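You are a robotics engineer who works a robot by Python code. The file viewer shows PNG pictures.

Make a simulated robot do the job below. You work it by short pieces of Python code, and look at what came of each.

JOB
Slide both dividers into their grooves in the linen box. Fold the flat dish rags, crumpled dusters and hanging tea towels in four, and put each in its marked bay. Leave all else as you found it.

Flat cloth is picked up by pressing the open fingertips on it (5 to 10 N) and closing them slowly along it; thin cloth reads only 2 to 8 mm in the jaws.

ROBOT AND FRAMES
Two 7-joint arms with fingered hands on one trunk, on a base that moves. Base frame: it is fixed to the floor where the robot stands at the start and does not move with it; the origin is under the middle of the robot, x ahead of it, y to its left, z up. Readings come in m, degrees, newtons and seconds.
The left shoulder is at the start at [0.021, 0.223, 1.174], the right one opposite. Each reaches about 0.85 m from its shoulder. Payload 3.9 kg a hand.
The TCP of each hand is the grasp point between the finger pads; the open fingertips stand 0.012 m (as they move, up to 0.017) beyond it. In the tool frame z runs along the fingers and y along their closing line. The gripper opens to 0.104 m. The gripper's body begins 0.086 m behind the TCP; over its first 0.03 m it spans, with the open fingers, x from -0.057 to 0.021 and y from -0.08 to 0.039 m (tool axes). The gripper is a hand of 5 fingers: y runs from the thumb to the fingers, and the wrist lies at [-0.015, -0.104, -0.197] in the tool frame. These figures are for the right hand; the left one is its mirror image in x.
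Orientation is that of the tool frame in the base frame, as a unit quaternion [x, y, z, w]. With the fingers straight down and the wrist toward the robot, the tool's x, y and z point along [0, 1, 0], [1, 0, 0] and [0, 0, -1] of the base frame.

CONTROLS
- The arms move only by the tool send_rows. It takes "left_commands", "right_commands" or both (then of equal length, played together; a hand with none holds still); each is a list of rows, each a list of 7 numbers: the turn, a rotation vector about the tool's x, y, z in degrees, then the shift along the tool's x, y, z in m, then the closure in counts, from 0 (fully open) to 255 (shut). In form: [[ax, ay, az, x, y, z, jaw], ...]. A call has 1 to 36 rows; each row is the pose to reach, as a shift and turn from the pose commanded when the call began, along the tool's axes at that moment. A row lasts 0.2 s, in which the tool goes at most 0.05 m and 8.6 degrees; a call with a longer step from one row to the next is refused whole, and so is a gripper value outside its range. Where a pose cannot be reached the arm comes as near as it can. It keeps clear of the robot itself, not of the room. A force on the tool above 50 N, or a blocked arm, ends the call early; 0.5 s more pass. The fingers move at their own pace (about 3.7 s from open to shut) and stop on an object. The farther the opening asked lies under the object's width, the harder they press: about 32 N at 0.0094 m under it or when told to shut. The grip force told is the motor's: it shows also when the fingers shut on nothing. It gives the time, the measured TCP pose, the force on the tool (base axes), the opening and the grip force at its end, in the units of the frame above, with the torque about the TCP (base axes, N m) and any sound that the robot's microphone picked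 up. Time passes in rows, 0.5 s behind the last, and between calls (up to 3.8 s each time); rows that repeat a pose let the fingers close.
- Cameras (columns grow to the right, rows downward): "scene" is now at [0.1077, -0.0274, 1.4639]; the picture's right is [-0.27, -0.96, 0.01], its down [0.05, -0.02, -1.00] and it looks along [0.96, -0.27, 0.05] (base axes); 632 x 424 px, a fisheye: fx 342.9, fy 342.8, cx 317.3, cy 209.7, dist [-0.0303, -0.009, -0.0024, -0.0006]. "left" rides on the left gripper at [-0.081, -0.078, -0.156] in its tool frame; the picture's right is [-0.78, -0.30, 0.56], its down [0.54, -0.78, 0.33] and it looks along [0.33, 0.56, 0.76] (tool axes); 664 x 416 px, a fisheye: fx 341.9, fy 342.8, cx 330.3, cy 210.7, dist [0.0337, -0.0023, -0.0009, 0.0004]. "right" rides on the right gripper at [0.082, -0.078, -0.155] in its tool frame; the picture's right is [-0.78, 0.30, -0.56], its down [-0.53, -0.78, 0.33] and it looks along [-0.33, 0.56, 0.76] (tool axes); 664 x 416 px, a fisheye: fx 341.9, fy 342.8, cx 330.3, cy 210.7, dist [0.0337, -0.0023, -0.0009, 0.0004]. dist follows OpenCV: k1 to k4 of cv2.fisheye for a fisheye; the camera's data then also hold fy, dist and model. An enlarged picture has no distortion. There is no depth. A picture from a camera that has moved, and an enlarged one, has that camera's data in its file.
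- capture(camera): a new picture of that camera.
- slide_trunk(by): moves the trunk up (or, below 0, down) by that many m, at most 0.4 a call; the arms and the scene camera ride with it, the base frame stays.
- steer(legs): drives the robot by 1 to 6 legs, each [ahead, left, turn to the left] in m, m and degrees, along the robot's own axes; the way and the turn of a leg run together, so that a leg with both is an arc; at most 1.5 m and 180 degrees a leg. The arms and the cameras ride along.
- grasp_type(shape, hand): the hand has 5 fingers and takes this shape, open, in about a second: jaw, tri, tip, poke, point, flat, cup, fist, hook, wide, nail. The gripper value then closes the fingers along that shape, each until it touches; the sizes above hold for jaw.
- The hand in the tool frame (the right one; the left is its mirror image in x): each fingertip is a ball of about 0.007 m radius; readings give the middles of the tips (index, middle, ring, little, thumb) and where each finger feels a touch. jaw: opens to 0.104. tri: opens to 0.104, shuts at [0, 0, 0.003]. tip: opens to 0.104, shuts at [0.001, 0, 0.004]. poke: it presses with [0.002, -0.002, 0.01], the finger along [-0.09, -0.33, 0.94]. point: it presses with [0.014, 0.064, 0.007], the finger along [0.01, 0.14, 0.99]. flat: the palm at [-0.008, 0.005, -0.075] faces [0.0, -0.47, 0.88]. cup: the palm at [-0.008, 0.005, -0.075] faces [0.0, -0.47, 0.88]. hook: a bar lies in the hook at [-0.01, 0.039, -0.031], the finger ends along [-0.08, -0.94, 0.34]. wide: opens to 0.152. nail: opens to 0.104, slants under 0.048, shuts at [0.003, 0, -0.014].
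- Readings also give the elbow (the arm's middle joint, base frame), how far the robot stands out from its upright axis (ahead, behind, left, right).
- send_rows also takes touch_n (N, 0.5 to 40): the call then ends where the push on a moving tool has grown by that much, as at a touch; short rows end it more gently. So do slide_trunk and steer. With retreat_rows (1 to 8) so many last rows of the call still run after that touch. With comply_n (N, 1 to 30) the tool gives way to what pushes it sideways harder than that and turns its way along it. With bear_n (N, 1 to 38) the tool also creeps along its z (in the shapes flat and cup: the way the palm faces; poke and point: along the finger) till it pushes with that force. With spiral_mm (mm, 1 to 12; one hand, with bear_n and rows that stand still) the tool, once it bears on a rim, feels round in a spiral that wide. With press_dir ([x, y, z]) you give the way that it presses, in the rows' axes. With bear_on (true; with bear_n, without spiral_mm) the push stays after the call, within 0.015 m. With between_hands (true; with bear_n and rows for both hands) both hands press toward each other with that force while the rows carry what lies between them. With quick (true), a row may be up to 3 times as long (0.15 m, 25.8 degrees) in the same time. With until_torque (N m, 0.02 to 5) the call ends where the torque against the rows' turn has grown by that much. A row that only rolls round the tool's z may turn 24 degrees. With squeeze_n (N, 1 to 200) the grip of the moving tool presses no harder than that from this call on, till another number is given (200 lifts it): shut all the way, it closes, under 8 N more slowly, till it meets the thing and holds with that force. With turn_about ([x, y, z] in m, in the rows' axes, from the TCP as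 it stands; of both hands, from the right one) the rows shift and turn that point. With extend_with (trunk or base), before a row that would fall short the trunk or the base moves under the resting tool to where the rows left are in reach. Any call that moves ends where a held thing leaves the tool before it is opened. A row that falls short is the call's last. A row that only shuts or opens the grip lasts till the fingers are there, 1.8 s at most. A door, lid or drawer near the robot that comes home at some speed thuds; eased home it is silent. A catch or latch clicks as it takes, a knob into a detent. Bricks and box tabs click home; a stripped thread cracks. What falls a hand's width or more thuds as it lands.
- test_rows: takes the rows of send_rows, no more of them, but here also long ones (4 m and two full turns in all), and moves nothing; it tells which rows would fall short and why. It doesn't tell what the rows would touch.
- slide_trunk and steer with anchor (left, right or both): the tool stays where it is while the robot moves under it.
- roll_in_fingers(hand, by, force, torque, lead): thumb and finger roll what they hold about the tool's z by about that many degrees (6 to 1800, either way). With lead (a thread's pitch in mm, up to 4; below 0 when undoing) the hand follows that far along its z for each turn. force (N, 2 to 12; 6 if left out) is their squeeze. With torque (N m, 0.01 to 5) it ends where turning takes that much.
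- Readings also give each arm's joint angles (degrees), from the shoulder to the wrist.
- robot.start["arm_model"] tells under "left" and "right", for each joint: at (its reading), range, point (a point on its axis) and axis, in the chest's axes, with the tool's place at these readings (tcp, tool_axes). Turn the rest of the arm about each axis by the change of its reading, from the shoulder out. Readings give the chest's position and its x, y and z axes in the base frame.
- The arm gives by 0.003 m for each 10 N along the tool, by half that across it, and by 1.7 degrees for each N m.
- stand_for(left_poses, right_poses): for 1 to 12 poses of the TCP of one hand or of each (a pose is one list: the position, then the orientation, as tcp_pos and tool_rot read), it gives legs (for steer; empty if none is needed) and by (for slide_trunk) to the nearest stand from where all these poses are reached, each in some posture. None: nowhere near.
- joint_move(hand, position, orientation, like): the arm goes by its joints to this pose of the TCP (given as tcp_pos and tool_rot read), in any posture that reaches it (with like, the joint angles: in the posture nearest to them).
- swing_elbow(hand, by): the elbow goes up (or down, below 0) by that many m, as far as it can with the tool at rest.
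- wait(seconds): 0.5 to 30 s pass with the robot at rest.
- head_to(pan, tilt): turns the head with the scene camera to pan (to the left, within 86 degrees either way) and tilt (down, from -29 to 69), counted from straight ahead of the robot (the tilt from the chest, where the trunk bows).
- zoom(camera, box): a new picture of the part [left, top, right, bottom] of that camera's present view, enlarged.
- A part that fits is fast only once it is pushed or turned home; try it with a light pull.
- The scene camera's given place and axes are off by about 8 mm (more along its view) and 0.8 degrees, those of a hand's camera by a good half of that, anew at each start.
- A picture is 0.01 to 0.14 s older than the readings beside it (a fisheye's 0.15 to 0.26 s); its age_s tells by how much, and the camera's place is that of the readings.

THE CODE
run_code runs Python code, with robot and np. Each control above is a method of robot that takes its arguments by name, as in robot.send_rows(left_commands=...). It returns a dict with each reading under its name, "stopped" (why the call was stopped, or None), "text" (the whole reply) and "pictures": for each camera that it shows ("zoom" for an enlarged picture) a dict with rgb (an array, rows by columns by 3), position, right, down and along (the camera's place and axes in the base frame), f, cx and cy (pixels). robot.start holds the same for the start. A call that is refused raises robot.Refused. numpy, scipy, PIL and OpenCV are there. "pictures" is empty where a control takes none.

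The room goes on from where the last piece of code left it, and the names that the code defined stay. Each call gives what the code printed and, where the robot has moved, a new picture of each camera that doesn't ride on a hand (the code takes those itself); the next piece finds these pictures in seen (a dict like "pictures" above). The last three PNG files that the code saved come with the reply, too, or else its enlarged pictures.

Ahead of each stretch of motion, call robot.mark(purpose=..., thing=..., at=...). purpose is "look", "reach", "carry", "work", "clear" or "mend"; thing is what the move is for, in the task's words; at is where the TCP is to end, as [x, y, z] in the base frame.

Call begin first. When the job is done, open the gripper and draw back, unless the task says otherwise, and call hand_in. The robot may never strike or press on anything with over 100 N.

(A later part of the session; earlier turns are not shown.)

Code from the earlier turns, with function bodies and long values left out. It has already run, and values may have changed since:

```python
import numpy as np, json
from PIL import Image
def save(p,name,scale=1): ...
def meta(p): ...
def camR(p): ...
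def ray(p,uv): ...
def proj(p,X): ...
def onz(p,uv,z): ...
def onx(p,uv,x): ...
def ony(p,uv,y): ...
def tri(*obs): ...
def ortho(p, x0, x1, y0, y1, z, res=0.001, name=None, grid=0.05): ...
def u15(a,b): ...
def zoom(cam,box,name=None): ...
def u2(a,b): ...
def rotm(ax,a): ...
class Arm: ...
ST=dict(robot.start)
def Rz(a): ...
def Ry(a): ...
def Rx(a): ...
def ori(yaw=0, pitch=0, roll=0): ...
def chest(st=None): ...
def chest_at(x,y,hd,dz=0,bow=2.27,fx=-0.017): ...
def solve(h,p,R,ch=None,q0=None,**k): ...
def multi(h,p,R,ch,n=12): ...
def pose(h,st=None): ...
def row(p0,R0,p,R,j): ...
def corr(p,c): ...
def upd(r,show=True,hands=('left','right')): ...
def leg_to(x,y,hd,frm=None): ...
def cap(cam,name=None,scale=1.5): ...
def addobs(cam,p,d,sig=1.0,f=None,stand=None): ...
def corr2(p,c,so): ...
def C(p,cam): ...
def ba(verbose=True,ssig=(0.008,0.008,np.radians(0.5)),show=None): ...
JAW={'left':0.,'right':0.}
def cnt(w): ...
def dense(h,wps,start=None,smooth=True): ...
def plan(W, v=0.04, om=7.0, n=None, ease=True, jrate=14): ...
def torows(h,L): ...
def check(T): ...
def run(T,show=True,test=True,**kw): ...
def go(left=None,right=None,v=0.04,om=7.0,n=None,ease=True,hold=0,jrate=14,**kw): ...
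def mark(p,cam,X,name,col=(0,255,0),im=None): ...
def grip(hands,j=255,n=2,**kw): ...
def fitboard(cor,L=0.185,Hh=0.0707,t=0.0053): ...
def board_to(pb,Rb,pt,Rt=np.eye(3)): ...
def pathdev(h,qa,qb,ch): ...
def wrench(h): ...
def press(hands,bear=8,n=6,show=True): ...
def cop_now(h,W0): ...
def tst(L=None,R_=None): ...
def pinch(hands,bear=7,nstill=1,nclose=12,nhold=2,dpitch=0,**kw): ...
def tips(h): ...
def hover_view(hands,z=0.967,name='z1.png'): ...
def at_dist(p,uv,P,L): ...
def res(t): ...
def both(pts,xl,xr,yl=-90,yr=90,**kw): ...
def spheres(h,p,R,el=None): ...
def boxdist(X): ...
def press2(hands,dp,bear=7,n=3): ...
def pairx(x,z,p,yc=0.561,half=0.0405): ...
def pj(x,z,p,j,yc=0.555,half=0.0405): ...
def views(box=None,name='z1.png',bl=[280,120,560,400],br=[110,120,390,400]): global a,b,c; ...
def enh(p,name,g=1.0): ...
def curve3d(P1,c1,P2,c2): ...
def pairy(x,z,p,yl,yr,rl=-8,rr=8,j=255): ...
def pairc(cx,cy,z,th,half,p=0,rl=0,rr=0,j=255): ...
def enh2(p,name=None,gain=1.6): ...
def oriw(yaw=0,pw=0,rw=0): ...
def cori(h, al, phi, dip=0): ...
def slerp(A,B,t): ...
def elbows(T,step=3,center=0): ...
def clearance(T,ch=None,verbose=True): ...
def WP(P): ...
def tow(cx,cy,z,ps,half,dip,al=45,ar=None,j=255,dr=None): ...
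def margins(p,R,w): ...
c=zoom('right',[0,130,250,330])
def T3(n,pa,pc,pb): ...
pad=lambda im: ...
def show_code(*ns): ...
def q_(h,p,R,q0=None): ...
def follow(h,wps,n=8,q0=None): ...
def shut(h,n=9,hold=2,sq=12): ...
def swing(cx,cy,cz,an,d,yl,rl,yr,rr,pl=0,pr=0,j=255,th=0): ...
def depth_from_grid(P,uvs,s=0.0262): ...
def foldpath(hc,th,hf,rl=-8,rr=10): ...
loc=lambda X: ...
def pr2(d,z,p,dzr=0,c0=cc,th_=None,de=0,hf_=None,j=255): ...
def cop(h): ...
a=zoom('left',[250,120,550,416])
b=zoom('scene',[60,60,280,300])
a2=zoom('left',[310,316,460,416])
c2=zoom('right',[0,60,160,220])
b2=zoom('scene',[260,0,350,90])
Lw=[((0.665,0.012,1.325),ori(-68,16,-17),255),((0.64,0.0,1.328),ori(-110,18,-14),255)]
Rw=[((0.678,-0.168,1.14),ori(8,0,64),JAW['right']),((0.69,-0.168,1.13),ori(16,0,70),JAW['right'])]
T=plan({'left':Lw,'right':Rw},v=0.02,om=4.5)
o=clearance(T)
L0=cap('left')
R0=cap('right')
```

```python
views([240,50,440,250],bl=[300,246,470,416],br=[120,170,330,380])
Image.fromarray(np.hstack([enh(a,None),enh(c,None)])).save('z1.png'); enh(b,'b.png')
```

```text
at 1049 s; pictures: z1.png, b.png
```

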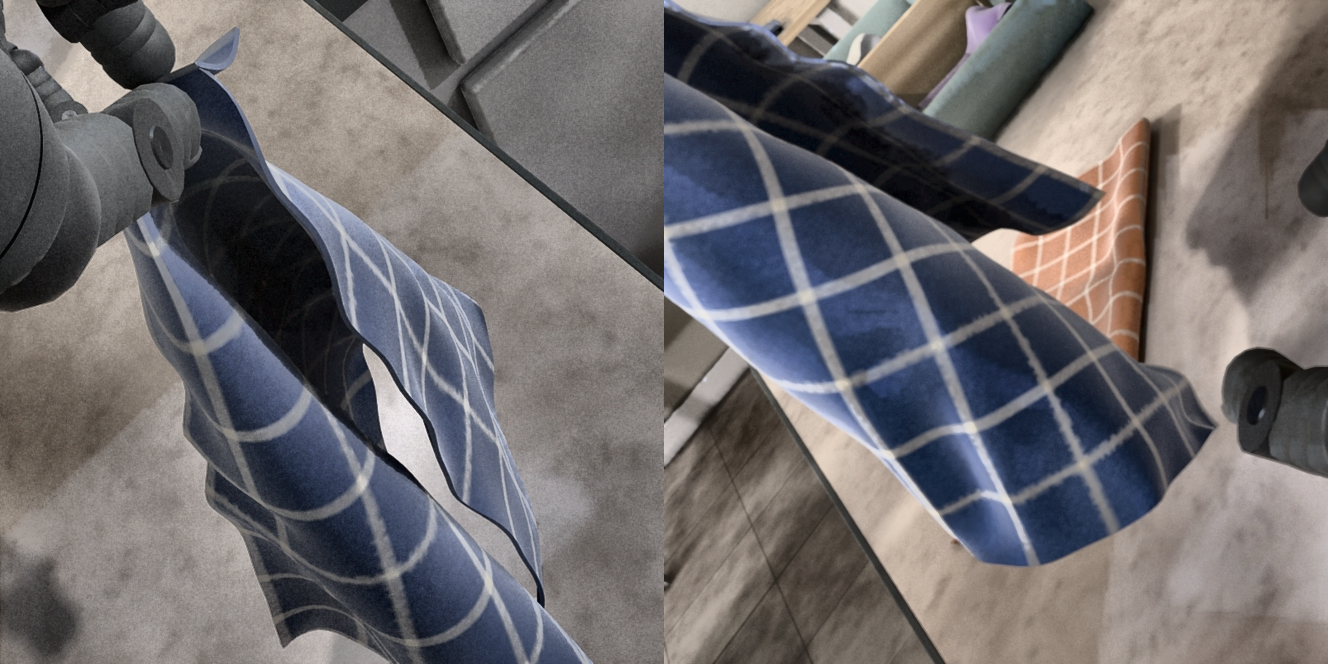

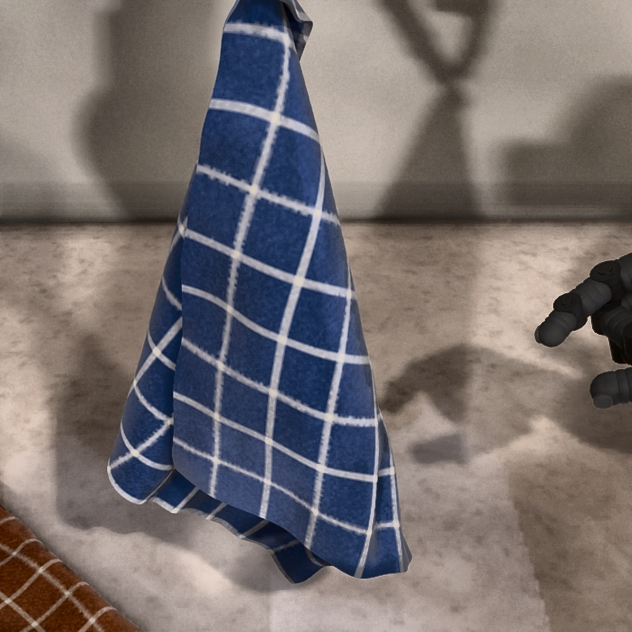

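```python
A_,C_,B_=C(a,'left'),C(c,'right'),C(b,'scene')
K3=T3('K3',(283,648),(1104-664,194),None)
T3('k1',(274,600),(1040-664,166),None)
T3('k2',(243,533),(972-664,139),None)
T3('b1',(322,629),(1066-664,226),None)
print(curve3d(A_,[(275,620),(262,580),(243,533),(208,490),(200,450),(183,420),(180,380)],C_,[(1104-664,194),(1040-664,166),(972-664,139),(915-664,108),(870-664,78),(820-664,60),(780-664,35),(740-664,25),(700-664,20)]))
print(curve3d(A_,[(300,635),(322,629),(345,637),(375,655)],C_,[(1104-664,194),(1085-664,214),(1066-664,226),(1035-664,235),(1005-664,229),(985-664,236)]))
T3('right tip',(480,310),(1216-664,428),(407,570))
T3('front corner',(540,600),(960-664,545),(178,472))
print(tips('right')[[0,4]])
```

```text
K3 [ 0.7044 -0.0035  1.0964] [0.0009, 0.0009]
k1 [ 0.6961 -0.0038  1.1246] [0.0003, 0.0003]
k2 [ 0.6886 -0.0104  1.1531] [0.0005, 0.0005]
b1 [0.6888 0.0013 1.0991] [0.0031, 0.0031]
[([0.7023, -0.0096, 1.0996], 0.0001), ([0.6952, -0.0086, 1.128], 0.0), ([0.6904, -0.0147, 1.1441], 0.0), ([0.6958, -0.0443, 1.1184], 0.0003), ([0.6866, -0.0366, 1.1538], 0.0), ([0.686, -0.0471, 1.1544], 0.0), ([0.6719, -0.0121, 1.2282], 0.0)]
[([0.6988, -0.0029, 1.0967], 0.0), ([0.6924, -0.0, 1.0964], 0.0), ([0.688, 0.0056, 1.0957], 0.0), ([0.6836, 0.0144, 1.0953], 0.0)]
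right tip [ 0.6175 -0.0708  1.0496] [0.0374, 0.0354, 0.0076]
front corner [0.6147 0.0202 1.0804] [0.0228, 0.0515, 0.0344]
[[ 0.7126 -0.1555  1.1293]
 [ 0.6639 -0.1715  1.1289]]
at 1049 s; pictures: none, as the robot has not moved
```

```python
Rr=ori(42,0,80); P=np.array([0.683,0.004,1.1175])+0.003*Rr[:,1]-0.002*Rr[:,2]
X=np.array([P+s*0.021*Rr[:,1]+(0.003-d)*Rr[:,2] for s in (1,-1) for d in (0,0.02,0.04)]+[P]); print(X.round(3))
Image.fromarray(np.hstack([mark(a,'left',X,None,im=enh(a,None)),mark(c,'right',X,None,im=enh(c,None))])).save('z1.png')
print(curve3d(C_,[(860-664,180),(960-664,240),(1050-664,300),(1140-664,365),(1185-664,378)],B_,[(305,60),(325,160),(345,260),(368,360),(385,430),(398,500),(410,560)]))
```

```text
[[ 0.7    0.021  1.117]
 [ 0.713  0.006  1.121]
 [ 0.727 -0.008  1.124]
 [ 0.669 -0.007  1.117]
 [ 0.682 -0.022  1.121]
 [ 0.695 -0.037  1.124]
 [ 0.687  0.005  1.118]]
[([0.6555, -0.0452, 1.1827], 0.0), ([0.6571, -0.0535, 1.1527], 0.0003), ([0.6571, -0.0623, 1.1219], 0.0003), ([0.6558, -0.0714, 1.0866], 0.0001), ([0.6601, -0.0751, 1.0711], 0.0001)]
at 1049 s; pictures: z1.png
```

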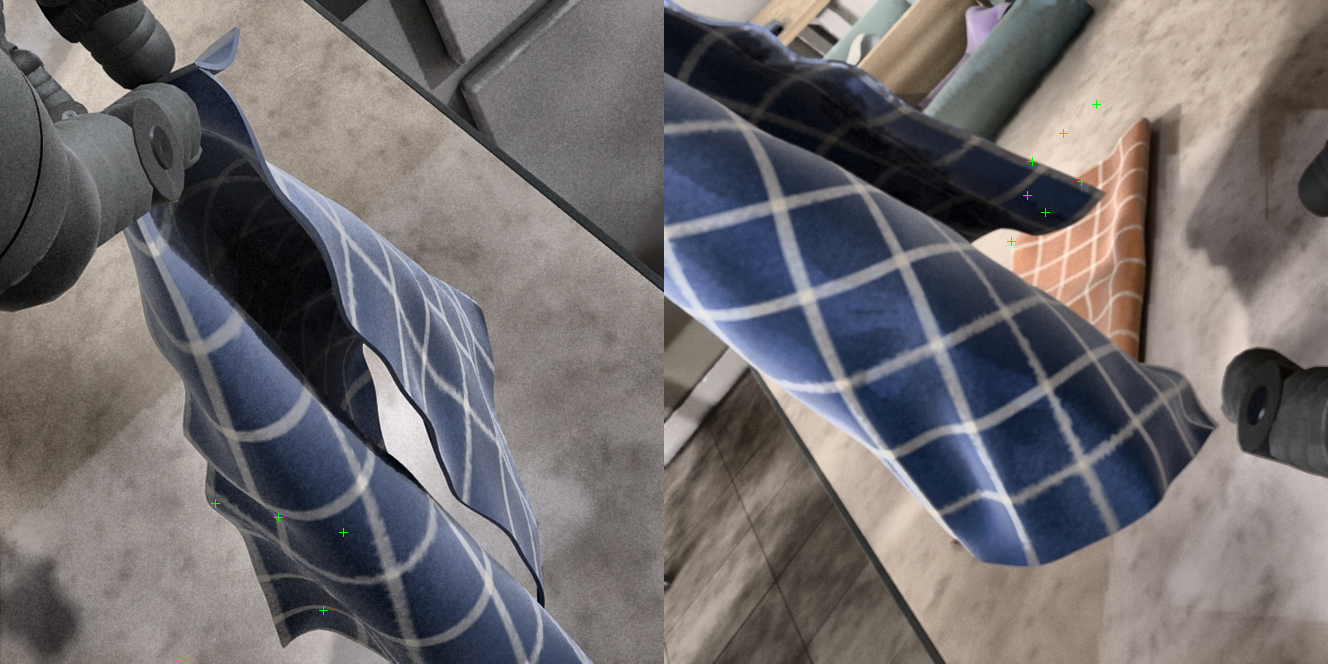

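```python
Rr=ori(48,0,78); P=np.array([0.683,0.004,1.1175])+0.002*Rr[:,1]-0.002*Rr[:,2]; j=cnt(0.03)
Wr=[((0.728,-0.09,1.13),ori(34,0,74),j),(P-0.045*Rr[:,2],ori(46,0,77),j),(P,Rr,j)]
T=plan({'right':Wr},v=0.022); o=clearance(T); elbows(T,4); assert o[:,0].min()>0.02 and o[:,4].min()>0.05
robot.mark(purpose='mend',thing='blue dish rag, take a neighbouring corner',at=P.tolist())
r=run(T)
views([240,50,440,250],bl=[300,296,420,416],br=[230,180,400,350])
Image.fromarray(np.hstack([enh(a,None),enh(c,None)])).save('z1.png'); enh(b,'b.png')
```

```text
rows 11 hands 0.163 (row 10, spheres 4/11) box 0.316 (row 0) top 0.108 wall 0.303 ik 0.0000
right
   0 [ 0.697 -0.159  1.13 ] [ 82.  62. -77.  92. 148. -45.  11.] [ 0.383 -0.502  1.16 ] 0.0
   4 [ 0.728 -0.088  1.13 ] [ 82.  41. -75.  68. 153. -63.   3.] [ 0.472 -0.421  1.146] 0.0
   8 [ 0.709 -0.012  1.125] [ 82.  27. -75.  59. 155. -71.  -0.] [ 0.51  -0.355  1.137] 0.0
   10 [0.686 0.004 1.118] [ 80.  29. -75.  66. 155. -66.   1.] [ 0.504 -0.364  1.129] 0.0
t 1052.1 stopped: None base [0.1962, -0.0003, -0.1] chest [0.1765, 0.0019, 1.1863]
  right [0.6855 0.0044 1.1185] ypr [48.2  0.1 77.8] F [0.3, -1.2, 0.0] M [-0.01, -0.02, -0.07] w 0.0291 g 0.1 q [71.6, 25.8, -58.3, 66.8, 139.0, -70.8, 9.1] el [0.5, -0.349, 1.091]
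  | right joints allow a turn about the tool's z of: [100.0, -60.0]
at 1053 s; pictures: scene, z1.png, b.png
```

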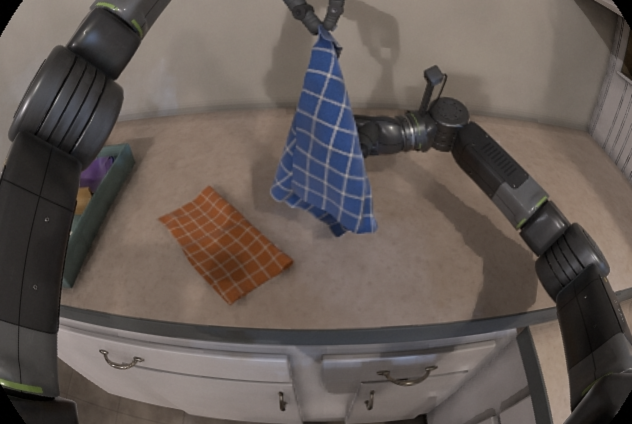

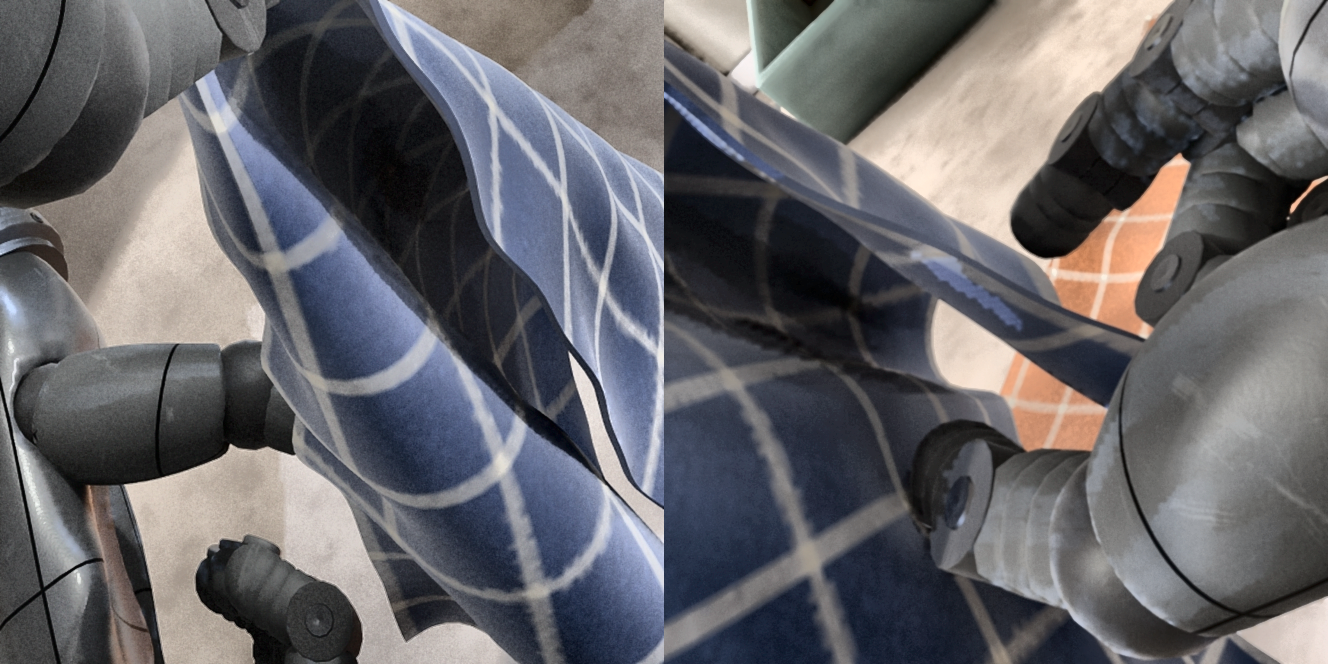

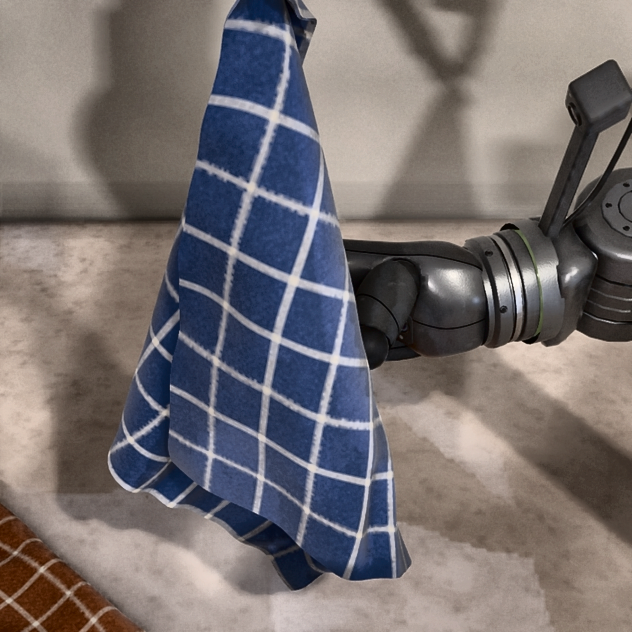

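```python
r=shut('right',n=7,hold=3)
views([240,50,440,250],bl=[300,296,420,416],br=[230,180,400,350])
Image.fromarray(np.hstack([enh(a,None),enh(c,None)])).save('z1.png'); enh(b,'b.png')
print(ST['right_fingertips'][0],ST['right_fingertips'][4],np.linalg.norm(pose('left')[0]-pose('right')[0]))
```

```text
t 1057.0 stopped: None base [0.1963, -0.0003, -0.1] chest [0.1765, 0.0019, 1.1863]
  right [0.686  0.0048 1.1183] ypr [48.2  0.1 77.8] F [0.4, -1.2, 0.0] M [-0.02, -0.02, -0.05] w 0.0054 g 12.3 q [71.6, 25.7, -58.3, 66.7, 138.9, -70.8, 9.0] el [0.5, -0.349, 1.091]
  | left_mean force: [0.4, -0.48, -0.36]
  | right_mean force: [0.4, -1.19, -0.09]
  | right joints allow a turn about the tool's z of: [100.0, -60.0]
[0.0027, 0.0065, 0.0031] [-0.0002, -0.0057, 0.0022] 0.21456516492664882
at 1058 s; pictures: scene, z1.png, b.png
```

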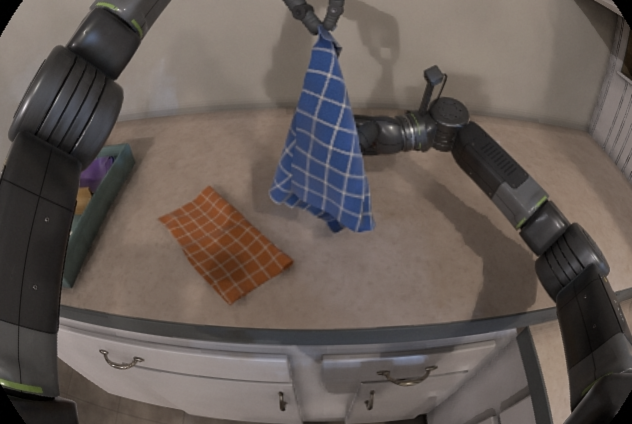

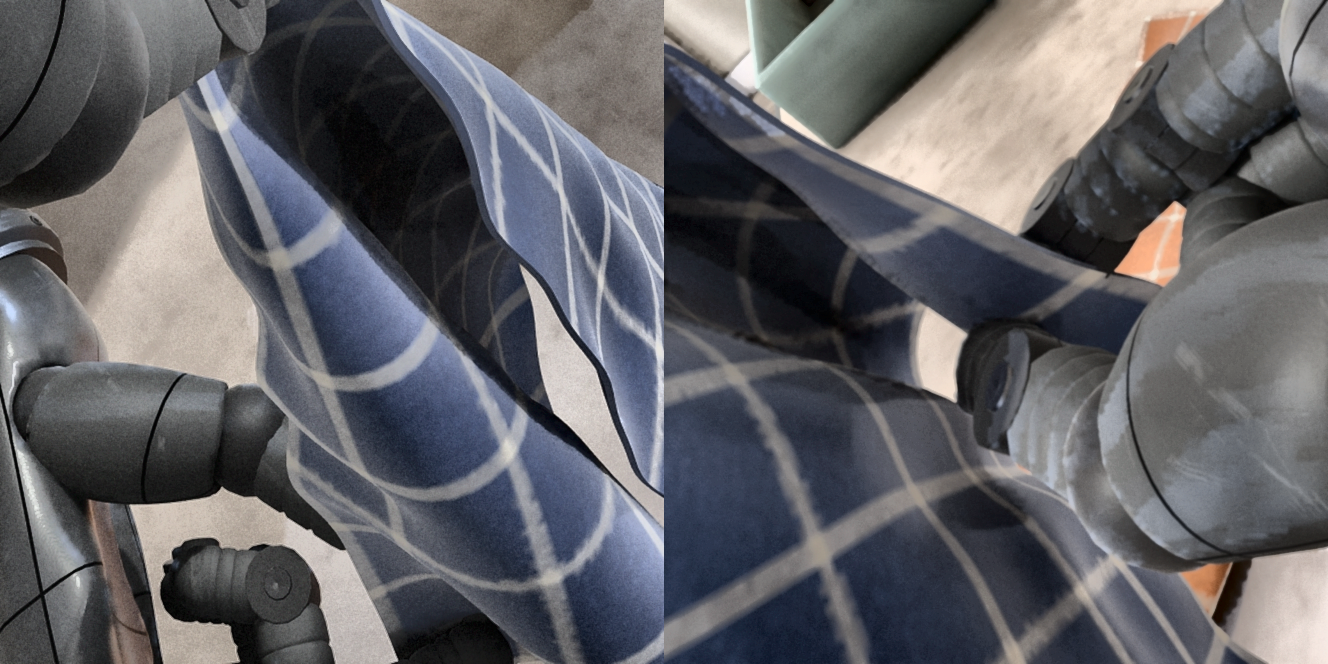

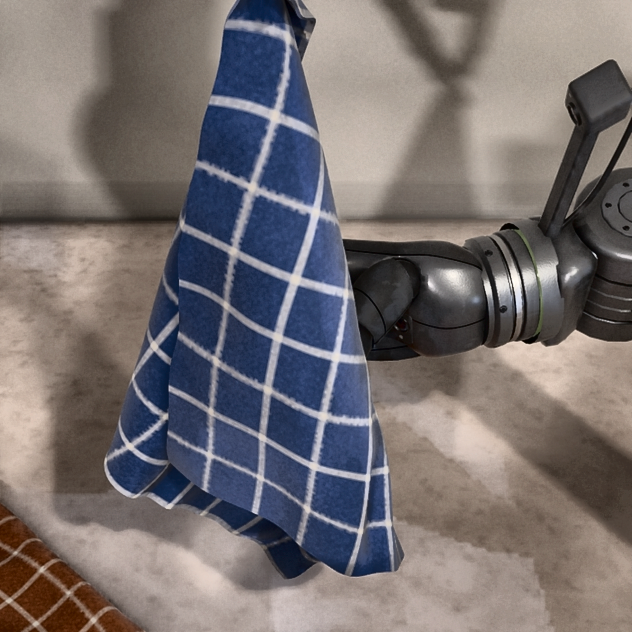

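```python
def sw2(c0,an,d,Rl,Rr,th=0,jl=255):
    e_=Rz(th)@np.array([0,np.cos(np.radians(an)),np.sin(np.radians(an))]); c0=np.array(c0)
    return (c0+d/2*e_,Rl,jl),(c0-d/2*e_,Rr,255)
Pq=[sw2((0.675,0.01,1.238),52,0.205,ori(-88,14,-18),ori(32,2,52),th=15),sw2((0.69,0.02,1.25),5,0.2,ori(-55,8,-32),ori(16,6,16),th=6),sw2((0.70,0.025,1.252),-35,0.195,ori(-25,3,-48),ori(6,10,-8)),sw2((0.70,0.03,1.255),-64,0.195,ori(-6,0,-60),ori(2,14,-24))]
T=plan(WP(Pq),v=0.022,om=5.5); o=clearance(T); elbows(T,7)
print(robot.test_rows(**{h+'_commands':torows(h,T[h][:36]) for h in T})['text'][:200])
```

```text
rows 26 hands 0.081 (row 25, spheres 11/11) box 0.168 (row 23) top 0.083 wall 0.333 ik 0.0000
left
   0 [0.642 0.008 1.328] [ 113.    6.  -62.   34.  139. -110.  -46.] [0.52  0.244 1.31 ] 0.0
   7 [0.662 0.082 1.314] [110.  25. -65.  54. 135. -97. -27.] [0.504 0.347 1.289] 0.0
   14 [0.681 0.119 1.255] [105.  40. -71.  72. 131. -81.  -2.] [0.472 0.422 1.25 ] 0.0
   21 [0.7   0.1   1.188] [ 98.  53. -79.  95. 121. -50.  34.] [0.429 0.474 1.213] 0.0
   25 [0.7   0.073 1.167] [100.  56. -89. 108. 102. -30.  65.] [0.415 0.486 1.215] 0.0
right
   0 [ 0.686 -0.     1.12 ] [ 72.  27. -59.  69. 138. -70.  10.] [ 0.499 -0.357  1.094] 0.0
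   7 [ 0.693 -0.058  1.169] [ 89.  44. -67.  92. 113. -58.  30.] [ 0.462 -0.436  1.181] 0.0
   14 [ 0.7   -0.079  1.246] [114.  38. -77.  96.  88. -75.  51.] [ 0.461 -0.41   1.292] 0.0
   21 [ 0.7   -0.048  1.317] [131.  18. -86.  84.  78. -95.  55.] [ 0.462 -0.301  1.386] 0.0
   25 [ 0.7   -0.013  1.343] [ 135.    4.  -91.   72.   74. -101.   52.] [ 0.453 -0.225  1.412] 0.0
every row is in reach
left fingertips at the last pose, as now bent (base frame): [[0.708, 0.069, 1.168], [0.704, 0.126, 1.19], [0.703, 0.142, 1.179], [0.704, 0.152, 1.171], [0.693, 0.072, 1.167]]
rig
at 1058 s; pictures: scene
```

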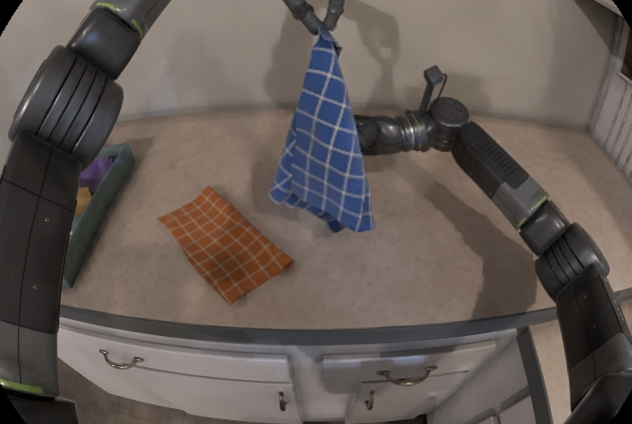

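```python
robot.mark(purpose='mend',thing='blue dish rag, open it out',at=[0.70,-0.013,1.343])
r=run(T)
L0=cap('left'); R0=cap('right')
Image.fromarray(np.hstack([L0['rgb'],R0['rgb']]).astype(np.uint8)).save('z1.png')
```

```text
t 1064.1 stopped: None base [0.1962, -0.0003, -0.1] chest [0.175, 0.004, 1.1882]
  left [0.7005 0.0726 1.1673] ypr [ -6.1   0.2 -59.9] F [0.0, -0.1, 1.1] M [0.03, 0.01, -0.03] w 0.0097 g 12.6 q [100.4, 55.8, -88.9, 107.3, 102.2, -30.1, 65.0] el [0.414, 0.484, 1.218]
  right [ 0.7    -0.013   1.3423] ypr [  2.   13.9 -24. ] F [-0.8, -0.1, -1.0] M [0.01, -0.12, 0.03] w 0.0051 g 11.6 q [134.8, 4.4, -90.3, 72.8, 73.7, -101.6, 52.1] el [0.452, -0.227, 1.411]
  | left joints allow a turn about the tool's z of: [150.0, -160.0]
  | right joints allow a turn about the tool's z of: [50.0, -90.0]
at 1064 s; pictures: scene, z1.png
```

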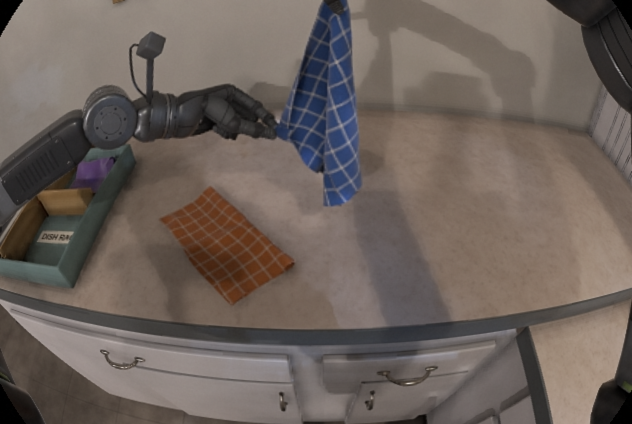

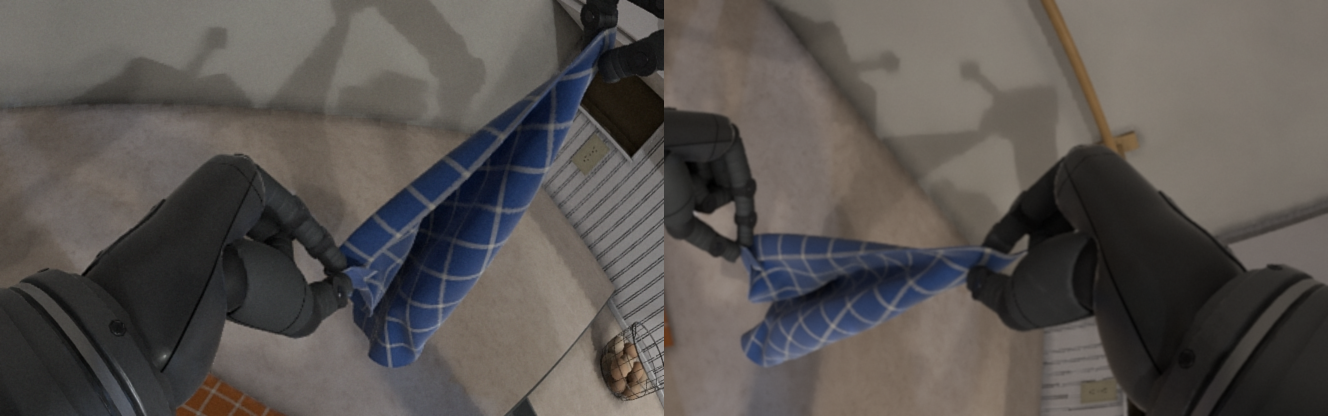

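```python
j=cnt(0.032)
robot.mark(purpose='mend',thing='blue dish rag, take the second corner flat',at=[0.70,0.115,1.16])
r=go(left=[((0.70,0.075,1.166),ori(-6,0,-61),cnt(0.016)),((0.702,0.12,1.16),ori(-10,0,-68),j)],v=0.015,hold=3)
r=upd(robot.wait(seconds=2.0),False)
views([240,50,420,230],bl=[310,190,510,390],br=[30,190,230,390])
Image.fromarray(np.hstack([enh(a,None),enh(c,None)])).save('z1.png'); enh(b,'b.png')
```

```text
t 1067.2 stopped: None base [0.1963, -0.0003, -0.1] chest [0.1749, 0.0045, 1.1882]
  left [0.7012 0.12   1.1606] ypr [ -9.9   0.1 -68. ] F [0.0, -0.1, 0.5] M [0.08, 0.01, -0.01] w 0.0332 g 0.1 q [85.9, 61.1, -76.1, 102.1, 125.7, -33.1, 38.0] el [0.391, 0.502, 1.174]
  | left_mean force: [-0.13, -0.08, 0.54]
  | right_mean force: [-0.82, -0.2, -0.4]
  | left joints allow a turn about the tool's z of: [130.0, -140.0]
at 1070 s; pictures: scene, z1.png, b.png
```

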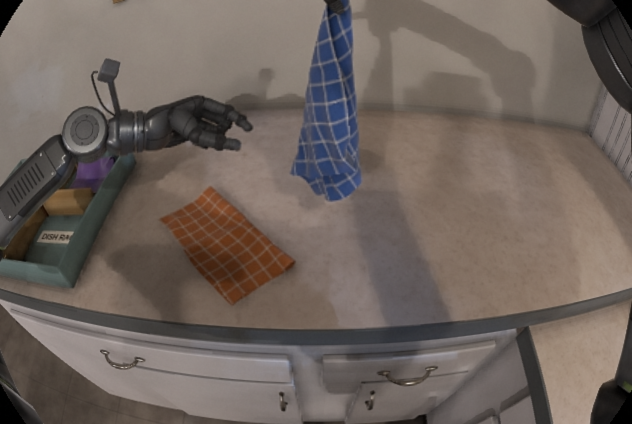

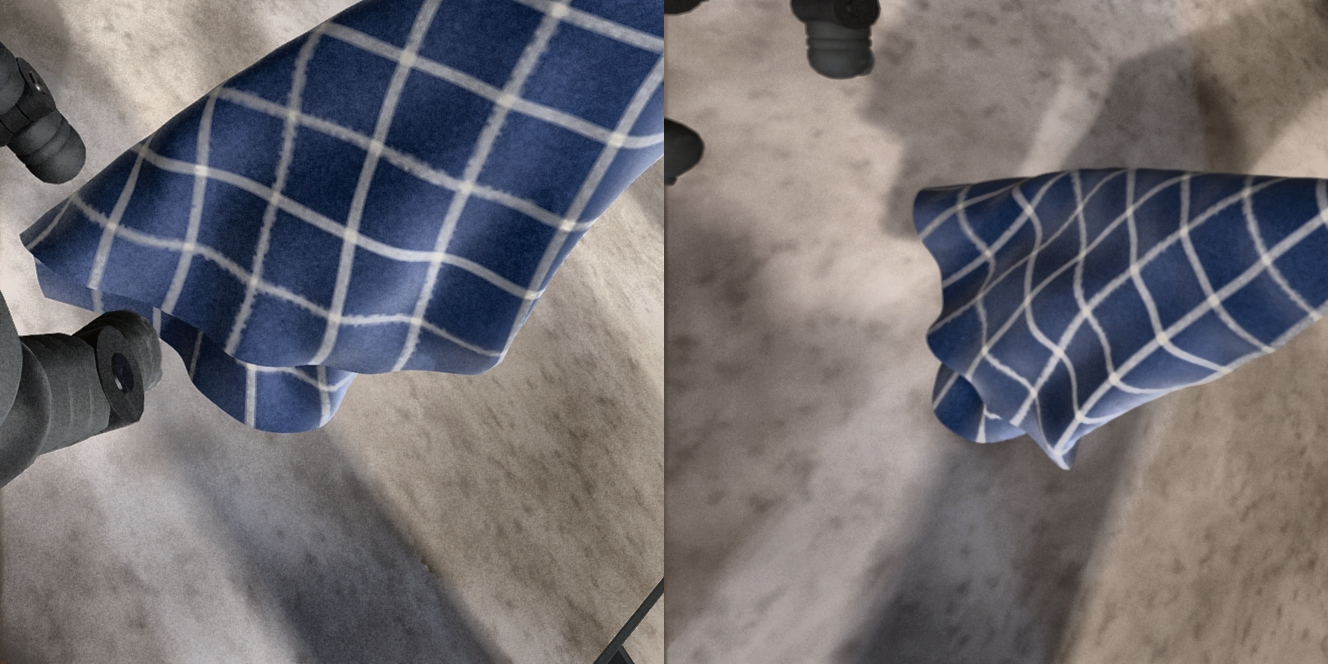

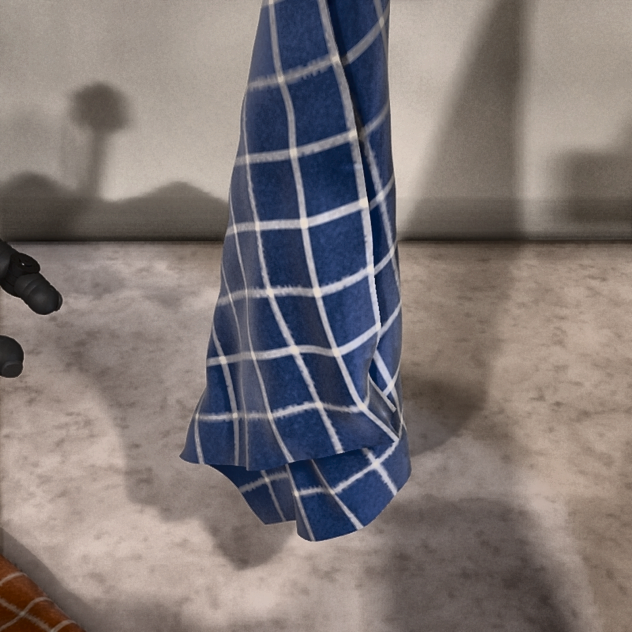

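```python
views([220,0,440,220],bl=[320,0,664,344],br=[60,150,400,400])
Image.fromarray(np.hstack([enh(a,None),enh(c,None)])).save('z1.png'); enh(b,'b.png')
```

```text
at 1071 s; pictures: z1.png, b.png
```

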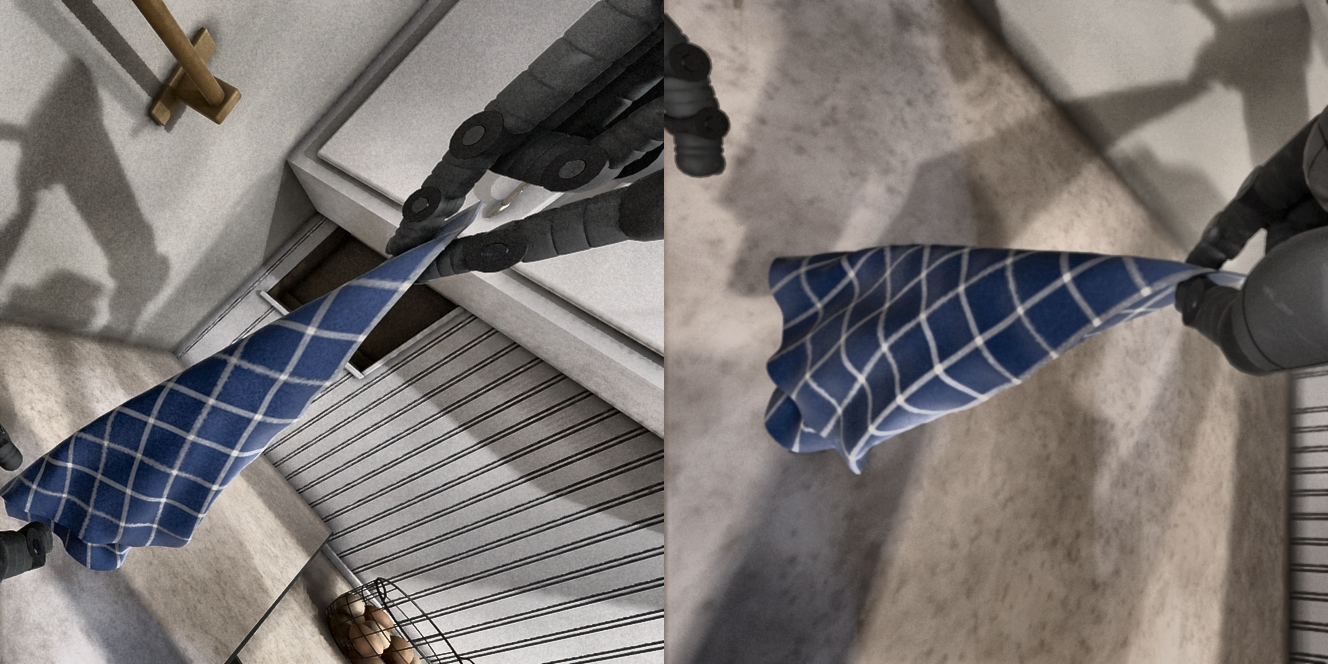

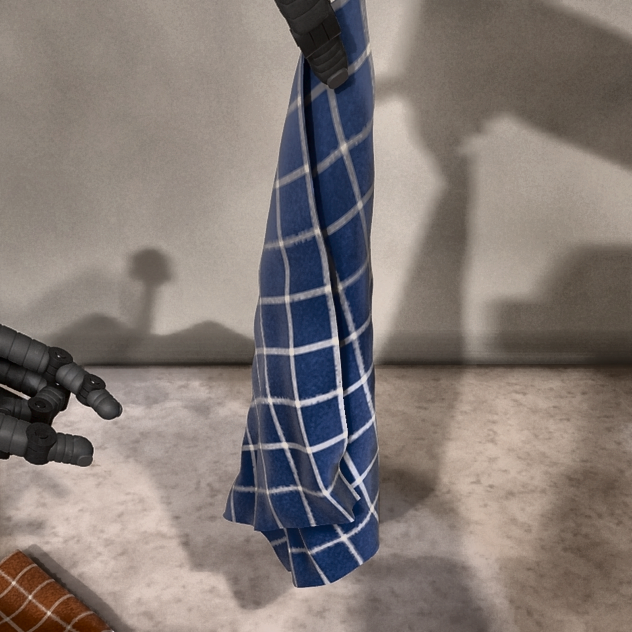

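```python
views([280,110,390,220],bl=[360,220,500,360],br=[80,240,210,370])
Image.fromarray(np.hstack([enh(a,None),enh(c,None)])).save('z1.png'); enh(b,'b.png')
```

```text
at 1071 s; pictures: z1.png, b.png
```

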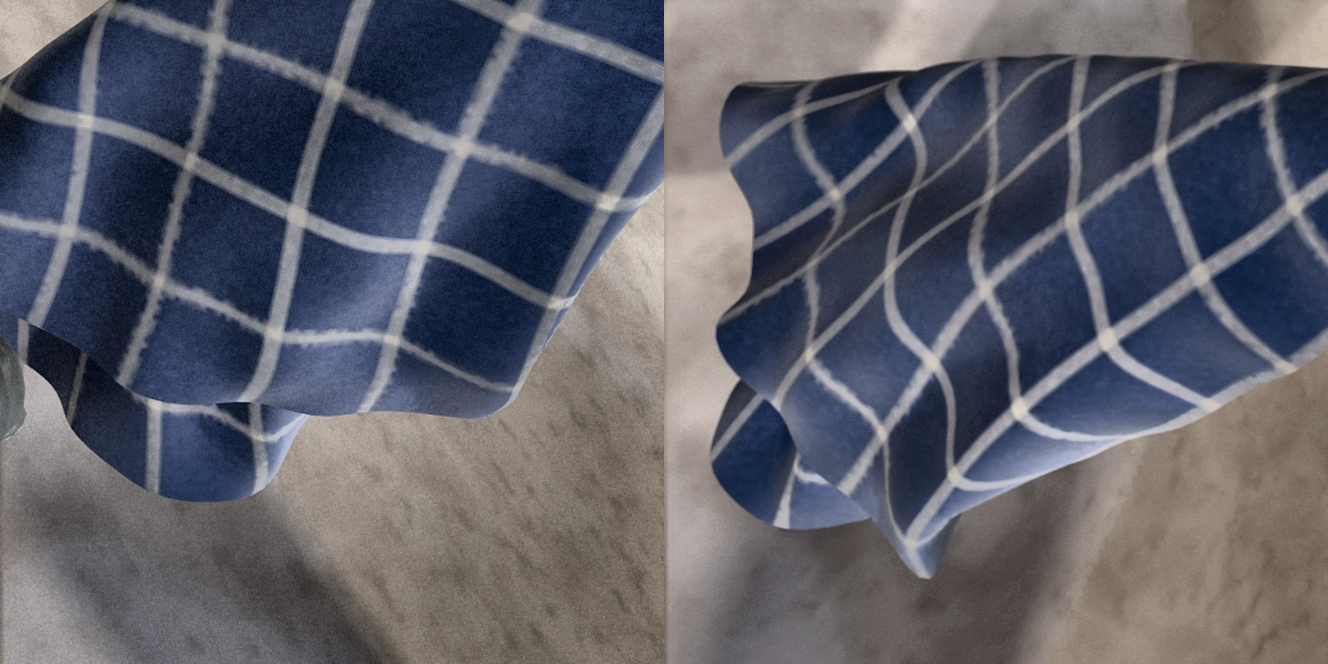

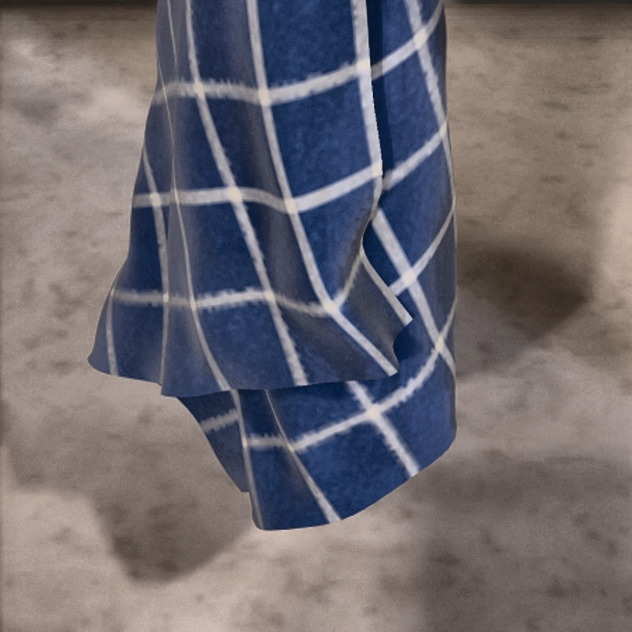

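```python
A_,C_,B_=C(a,'left'),C(c,'right'),C(b,'scene')
T3('tip',None,(960-664,515),(411,322))
T3('b1',(512,402),(928-664,577),(396,374))
T3('n11',(512,390),(912-664,545),(331,309))
T3('n21',(555,303),(955-664,478),(292,206))
T3('n31',(606,203),(1020-664,411),(263,96))
T3('n12',(393,341),(882-664,437),(272,296))
T3('b2',(365,411),(845-664,490),(300,384))
T3('n13',(274,337),(811-664,357),(194,302))
T3('inner n',(265,437),(797-664,472),(373,412))
T3('inner b',(260,493),(782-664,527),(415,474))
T3('inner n2',(154,405),None,(293,447))
print(pose('right')[0])
```

```text
tip [ 0.6547 -0.0335  1.1388] [0.0049, 0.0049]
b1 [ 0.6415 -0.032   1.1378] [0.0025, 0.0027, 0.0014]
n11 [ 0.6439 -0.0165  1.1515] [0.0012, 0.0018, 0.0021]
n21 [ 0.6526 -0.007   1.1738] [0.001, 0.0022, 0.0021]
n31 [ 0.6617 -0.0006  1.196 ] [0.0012, 0.0022, 0.0021]
n12 [ 0.6618 -0.0032  1.1428] [0.0009, 0.0021, 0.0021]
b2 [ 0.6542 -0.0106  1.1229] [0.0006, 0.0014, 0.0013]
n13 [0.6728 0.0156 1.1329] [0.0012, 0.0018, 0.0023]
inner n [ 0.663  -0.0196  1.0958] [0.0053, 0.0103, 0.0152]
inner b [ 0.6548 -0.0299  1.08  ] [0.0071, 0.0102, 0.0168]
inner n2 [ 0.6811 -0.01    1.0775] [0.0037, 0.0037]
[ 0.7003 -0.0124  1.3432]
at 1071 s; pictures: none, as the robot has not moved
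```

```python
for (x,y,z) in ((0.74,-0.14,1.34),(0.76,-0.08,1.34),(0.78,-0.2,1.34)):
    for yw,pt,rl in ((10,0,-65),(25,0,-70),(25,-15,-70),(40,0,-78),(40,-15,-78)):
        print((x,y,z),(yw,pt,rl),follow('right',[((x,y,z),ori(yw,pt,rl))],n=14),tst(None,[((x,y,z),ori(yw,pt,rl))])[:25])
```

```text
(0.74, -0.14, 1.34) (10, 0, -65) ([136.0, 8.0, -108.0, 77.0, 64.0, -102.0, 18.0], np.float64(0.0), [0.45, -0.25, 1.41]) every row is in reach
(0.74, -0.14, 1.34) (25, 0, -70) ([138.0, 17.0, -107.0, 91.0, 59.0, -93.0, 14.0], np.float64(0.0), [0.44, -0.29, 1.41]) every row is in reach
(0.74, -0.14, 1.34) (25, -15, -70) ([136.0, 13.0, -105.0, 82.0, 67.0, -96.0, -2.0], np.float64(0.0), [0.45, -0.27, 1.41]) every row is in reach
(0.74, -0.14, 1.34) (40, 0, -78) ([139.0, 25.0, -108.0, 105.0, 51.0, -82.0, 11.0], np.float64(0.0), [0.42, -0.34, 1.41]) every row is in reach
(0.74, -0.14, 1.34) (40, -15, -78) ([138.0, 23.0, -105.0, 98.0, 61.0, -85.0, -7.0], np.float64(0.0), [0.43, -0.33, 1.41]) every row is in reach
(0.76, -0.08, 1.34) (10, 0, -65) ([133.0, -3.0, -108.0, 61.0, 65.0, -101.0, 15.0], np.float64(0.0), [0.46, -0.18, 1.4]) every row is in reach
(0.76, -0.08, 1.34) (25, 0, -70) ([135.0, 6.0, -107.0, 79.0, 61.0, -92.0, 14.0], np.float64(0.0), [0.45, -0.23, 1.41]) every row is in reach
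(0.76, -0.08, 1.34) (25, -15, -70) ([134.0, 2.0, -105.0, 68.0, 68.0, -95.0, -4.0], np.float64(0.0), [0.46, -0.21, 1.4]) every row is in reach
(0.76, -0.08, 1.34) (40, 0, -78) ([137.0, 14.0, -108.0, 95.0, 52.0, -82.0, 12.0], np.float64(0.0), [0.44, -0.28, 1.41]) every row is in reach
(0.76, -0.08, 1.34) (40, -15, -78) ([136.0, 12.0, -105.0, 87.0, 62.0, -84.0, -6.0], np.float64(0.0), [0.45, -0.27, 1.41]) every row is in reach
(0.78, -0.2, 1.34) (10, 0, -65) ([134.0, 14.0, -110.0, 74.0, 60.0, -95.0, 12.0], np.float64(0.0), [0.46, -0.28, 1.4]) every row is in reach
(0.78, -0.2, 1.34) (25, 0, -70) ([135.0, 23.0, -109.0, 88.0, 55.0, -86.0, 9.0], np.float64(0.0), [0.44, -0.33, 1.4]) every row is in reach
(0.78, -0.2, 1.34) (25, -15, -70) ([134.0, 19.0, -107.0, 79.0, 64.0, -90.0, -8.0], np.float64(0.0), [0.45, -0.31, 1.4]) every row is in reach
(0.78, -0.2, 1.34) (40, 0, -78) ([136.0, 33.0, -110.0, 101.0, 47.0, -74.0, 5.0], np.float64(0.0), [0.42, -0.38, 1.38]) every row is in reach
(0.78, -0.2, 1.34) (40, -15, -78) ([136.0, 30.0, -107.0, 95.0, 58.0, -78.0, -13.0], np.float64(0.0), [0.43, -0.36, 1.39]) every row is in reach
at 1071 s; pictures: scene
```

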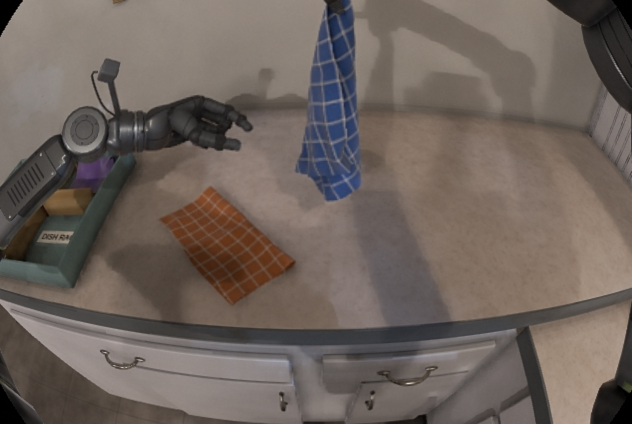

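```python
Rw=[((0.75,-0.10,1.34),ori(10,-10,-74),255)]
Lw=[((0.725,0.07,1.15),ori(-5,0,-68),JAW['left'])]
T=plan({'left':Lw,'right':Rw},v=0.025,om=6); o=clearance(T); elbows(T,8); assert o[:,0].min()>0.03
for h in T: T[h]+=[T[h][-1]]*6
r=run(T)
L0=cap('left'); R0=cap('right')
Image.fromarray(np.hstack([L0['rgb'],R0['rgb']]).astype(np.uint8)).save('z1.png')
```

```text
rows 12 hands 0.089 (row 8, spheres 11/11) box 0.130 (row 1) top 0.153 wall 0.335 ik 0.0000
left
   0 [0.702 0.118 1.16 ] [ 86.  61. -77. 102. 125. -33.  39.] [0.394 0.503 1.174] 0.0
   8 [0.72  0.081 1.152] [ 91.  56. -84. 103. 114. -24.  52.] [0.417 0.487 1.186] 0.0
   11 [0.725 0.07  1.15 ] [ 93.  54. -87. 103. 109. -22.  57.] [0.424 0.481 1.191] 0.0
right
   0 [ 0.702 -0.016  1.343] [ 135.    4.  -91.   72.   74. -102.   50.] [ 0.453 -0.221  1.412] 0.0
   8 [ 0.739 -0.081  1.341] [ 134.   -2. -106.   63.   68. -104.   13.] [ 0.458 -0.186  1.404] 0.0
   11 [ 0.75 -0.1   1.34] [ 134.   -3. -111.   64.   65. -103.    4.] [ 0.461 -0.185  1.401] 0.0
t 1074.4 stopped: None base [0.1963, -0.0003, -0.1] chest [0.1756, 0.0044, 1.1867]
  left [0.725  0.0701 1.1501] ypr [ -5.1  -0.3 -68.2] F [0.1, -0.1, 0.6] M [0.08, 0.04, -0.02] w 0.0332 g 0.2 q [94.0, 54.5, -88.4, 103.0, 111.1, -21.6, 56.6] el [0.422, 0.48, 1.195]
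  right [ 0.7494 -0.1     1.3399] ypr [  9.8 -10.  -73.9] F [-1.5, -0.6, -0.3] M [-0.01, -0.18, 0.16] w 0.0052 g 12.3 q [129.6, -1.5, -102.7, 63.3, 57.4, -107.8, 1.3] el [0.474, -0.193, 1.383]
  | left_mean force: [0.0, -0.07, 0.62]
  | right_mean force: [-1.51, -0.55, -0.4]
  | left joints allow a turn about the tool's z of: [140.0, -150.0]
  | right joints allow a turn about the tool's z of: [70.0, -50.0]
at 1075 s; pictures: scene, z1.png
```

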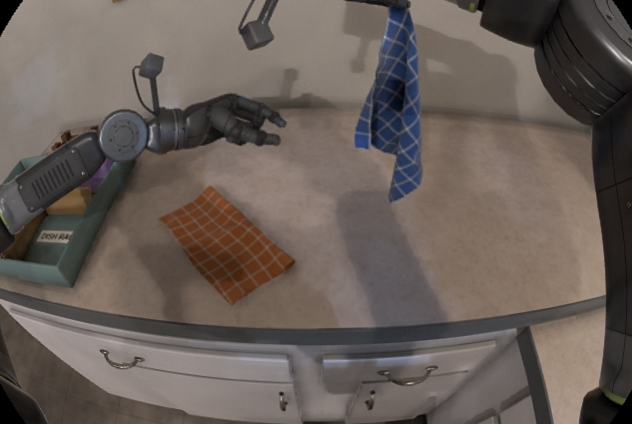

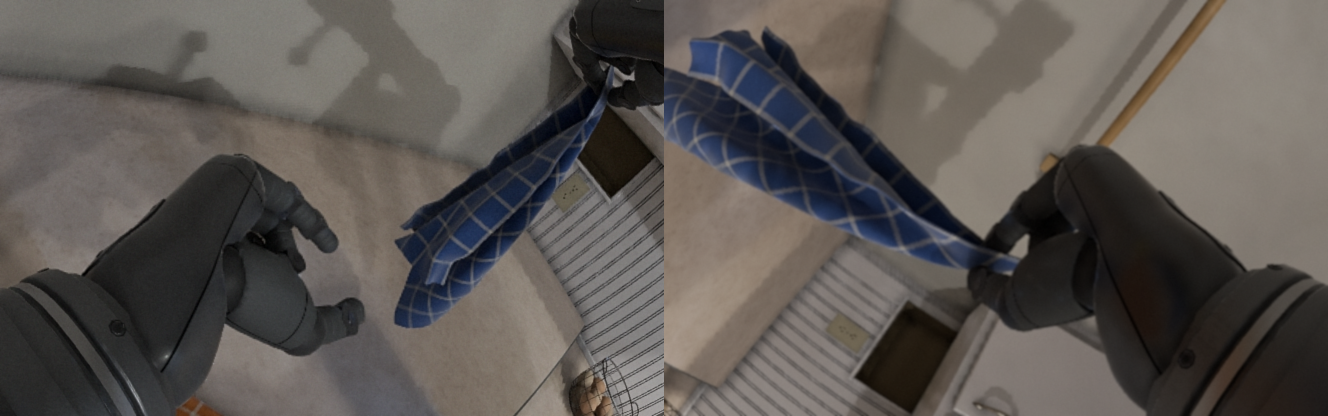

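```python
views([320,70,460,210],bl=[370,170,520,320],br=[0,0,160,160])
Image.fromarray(np.hstack([enh(a,None),enh(c,None)])).save('z1.png'); enh(b,'b.png')
```

```text
at 1077 s; pictures: z1.png, b.png
```

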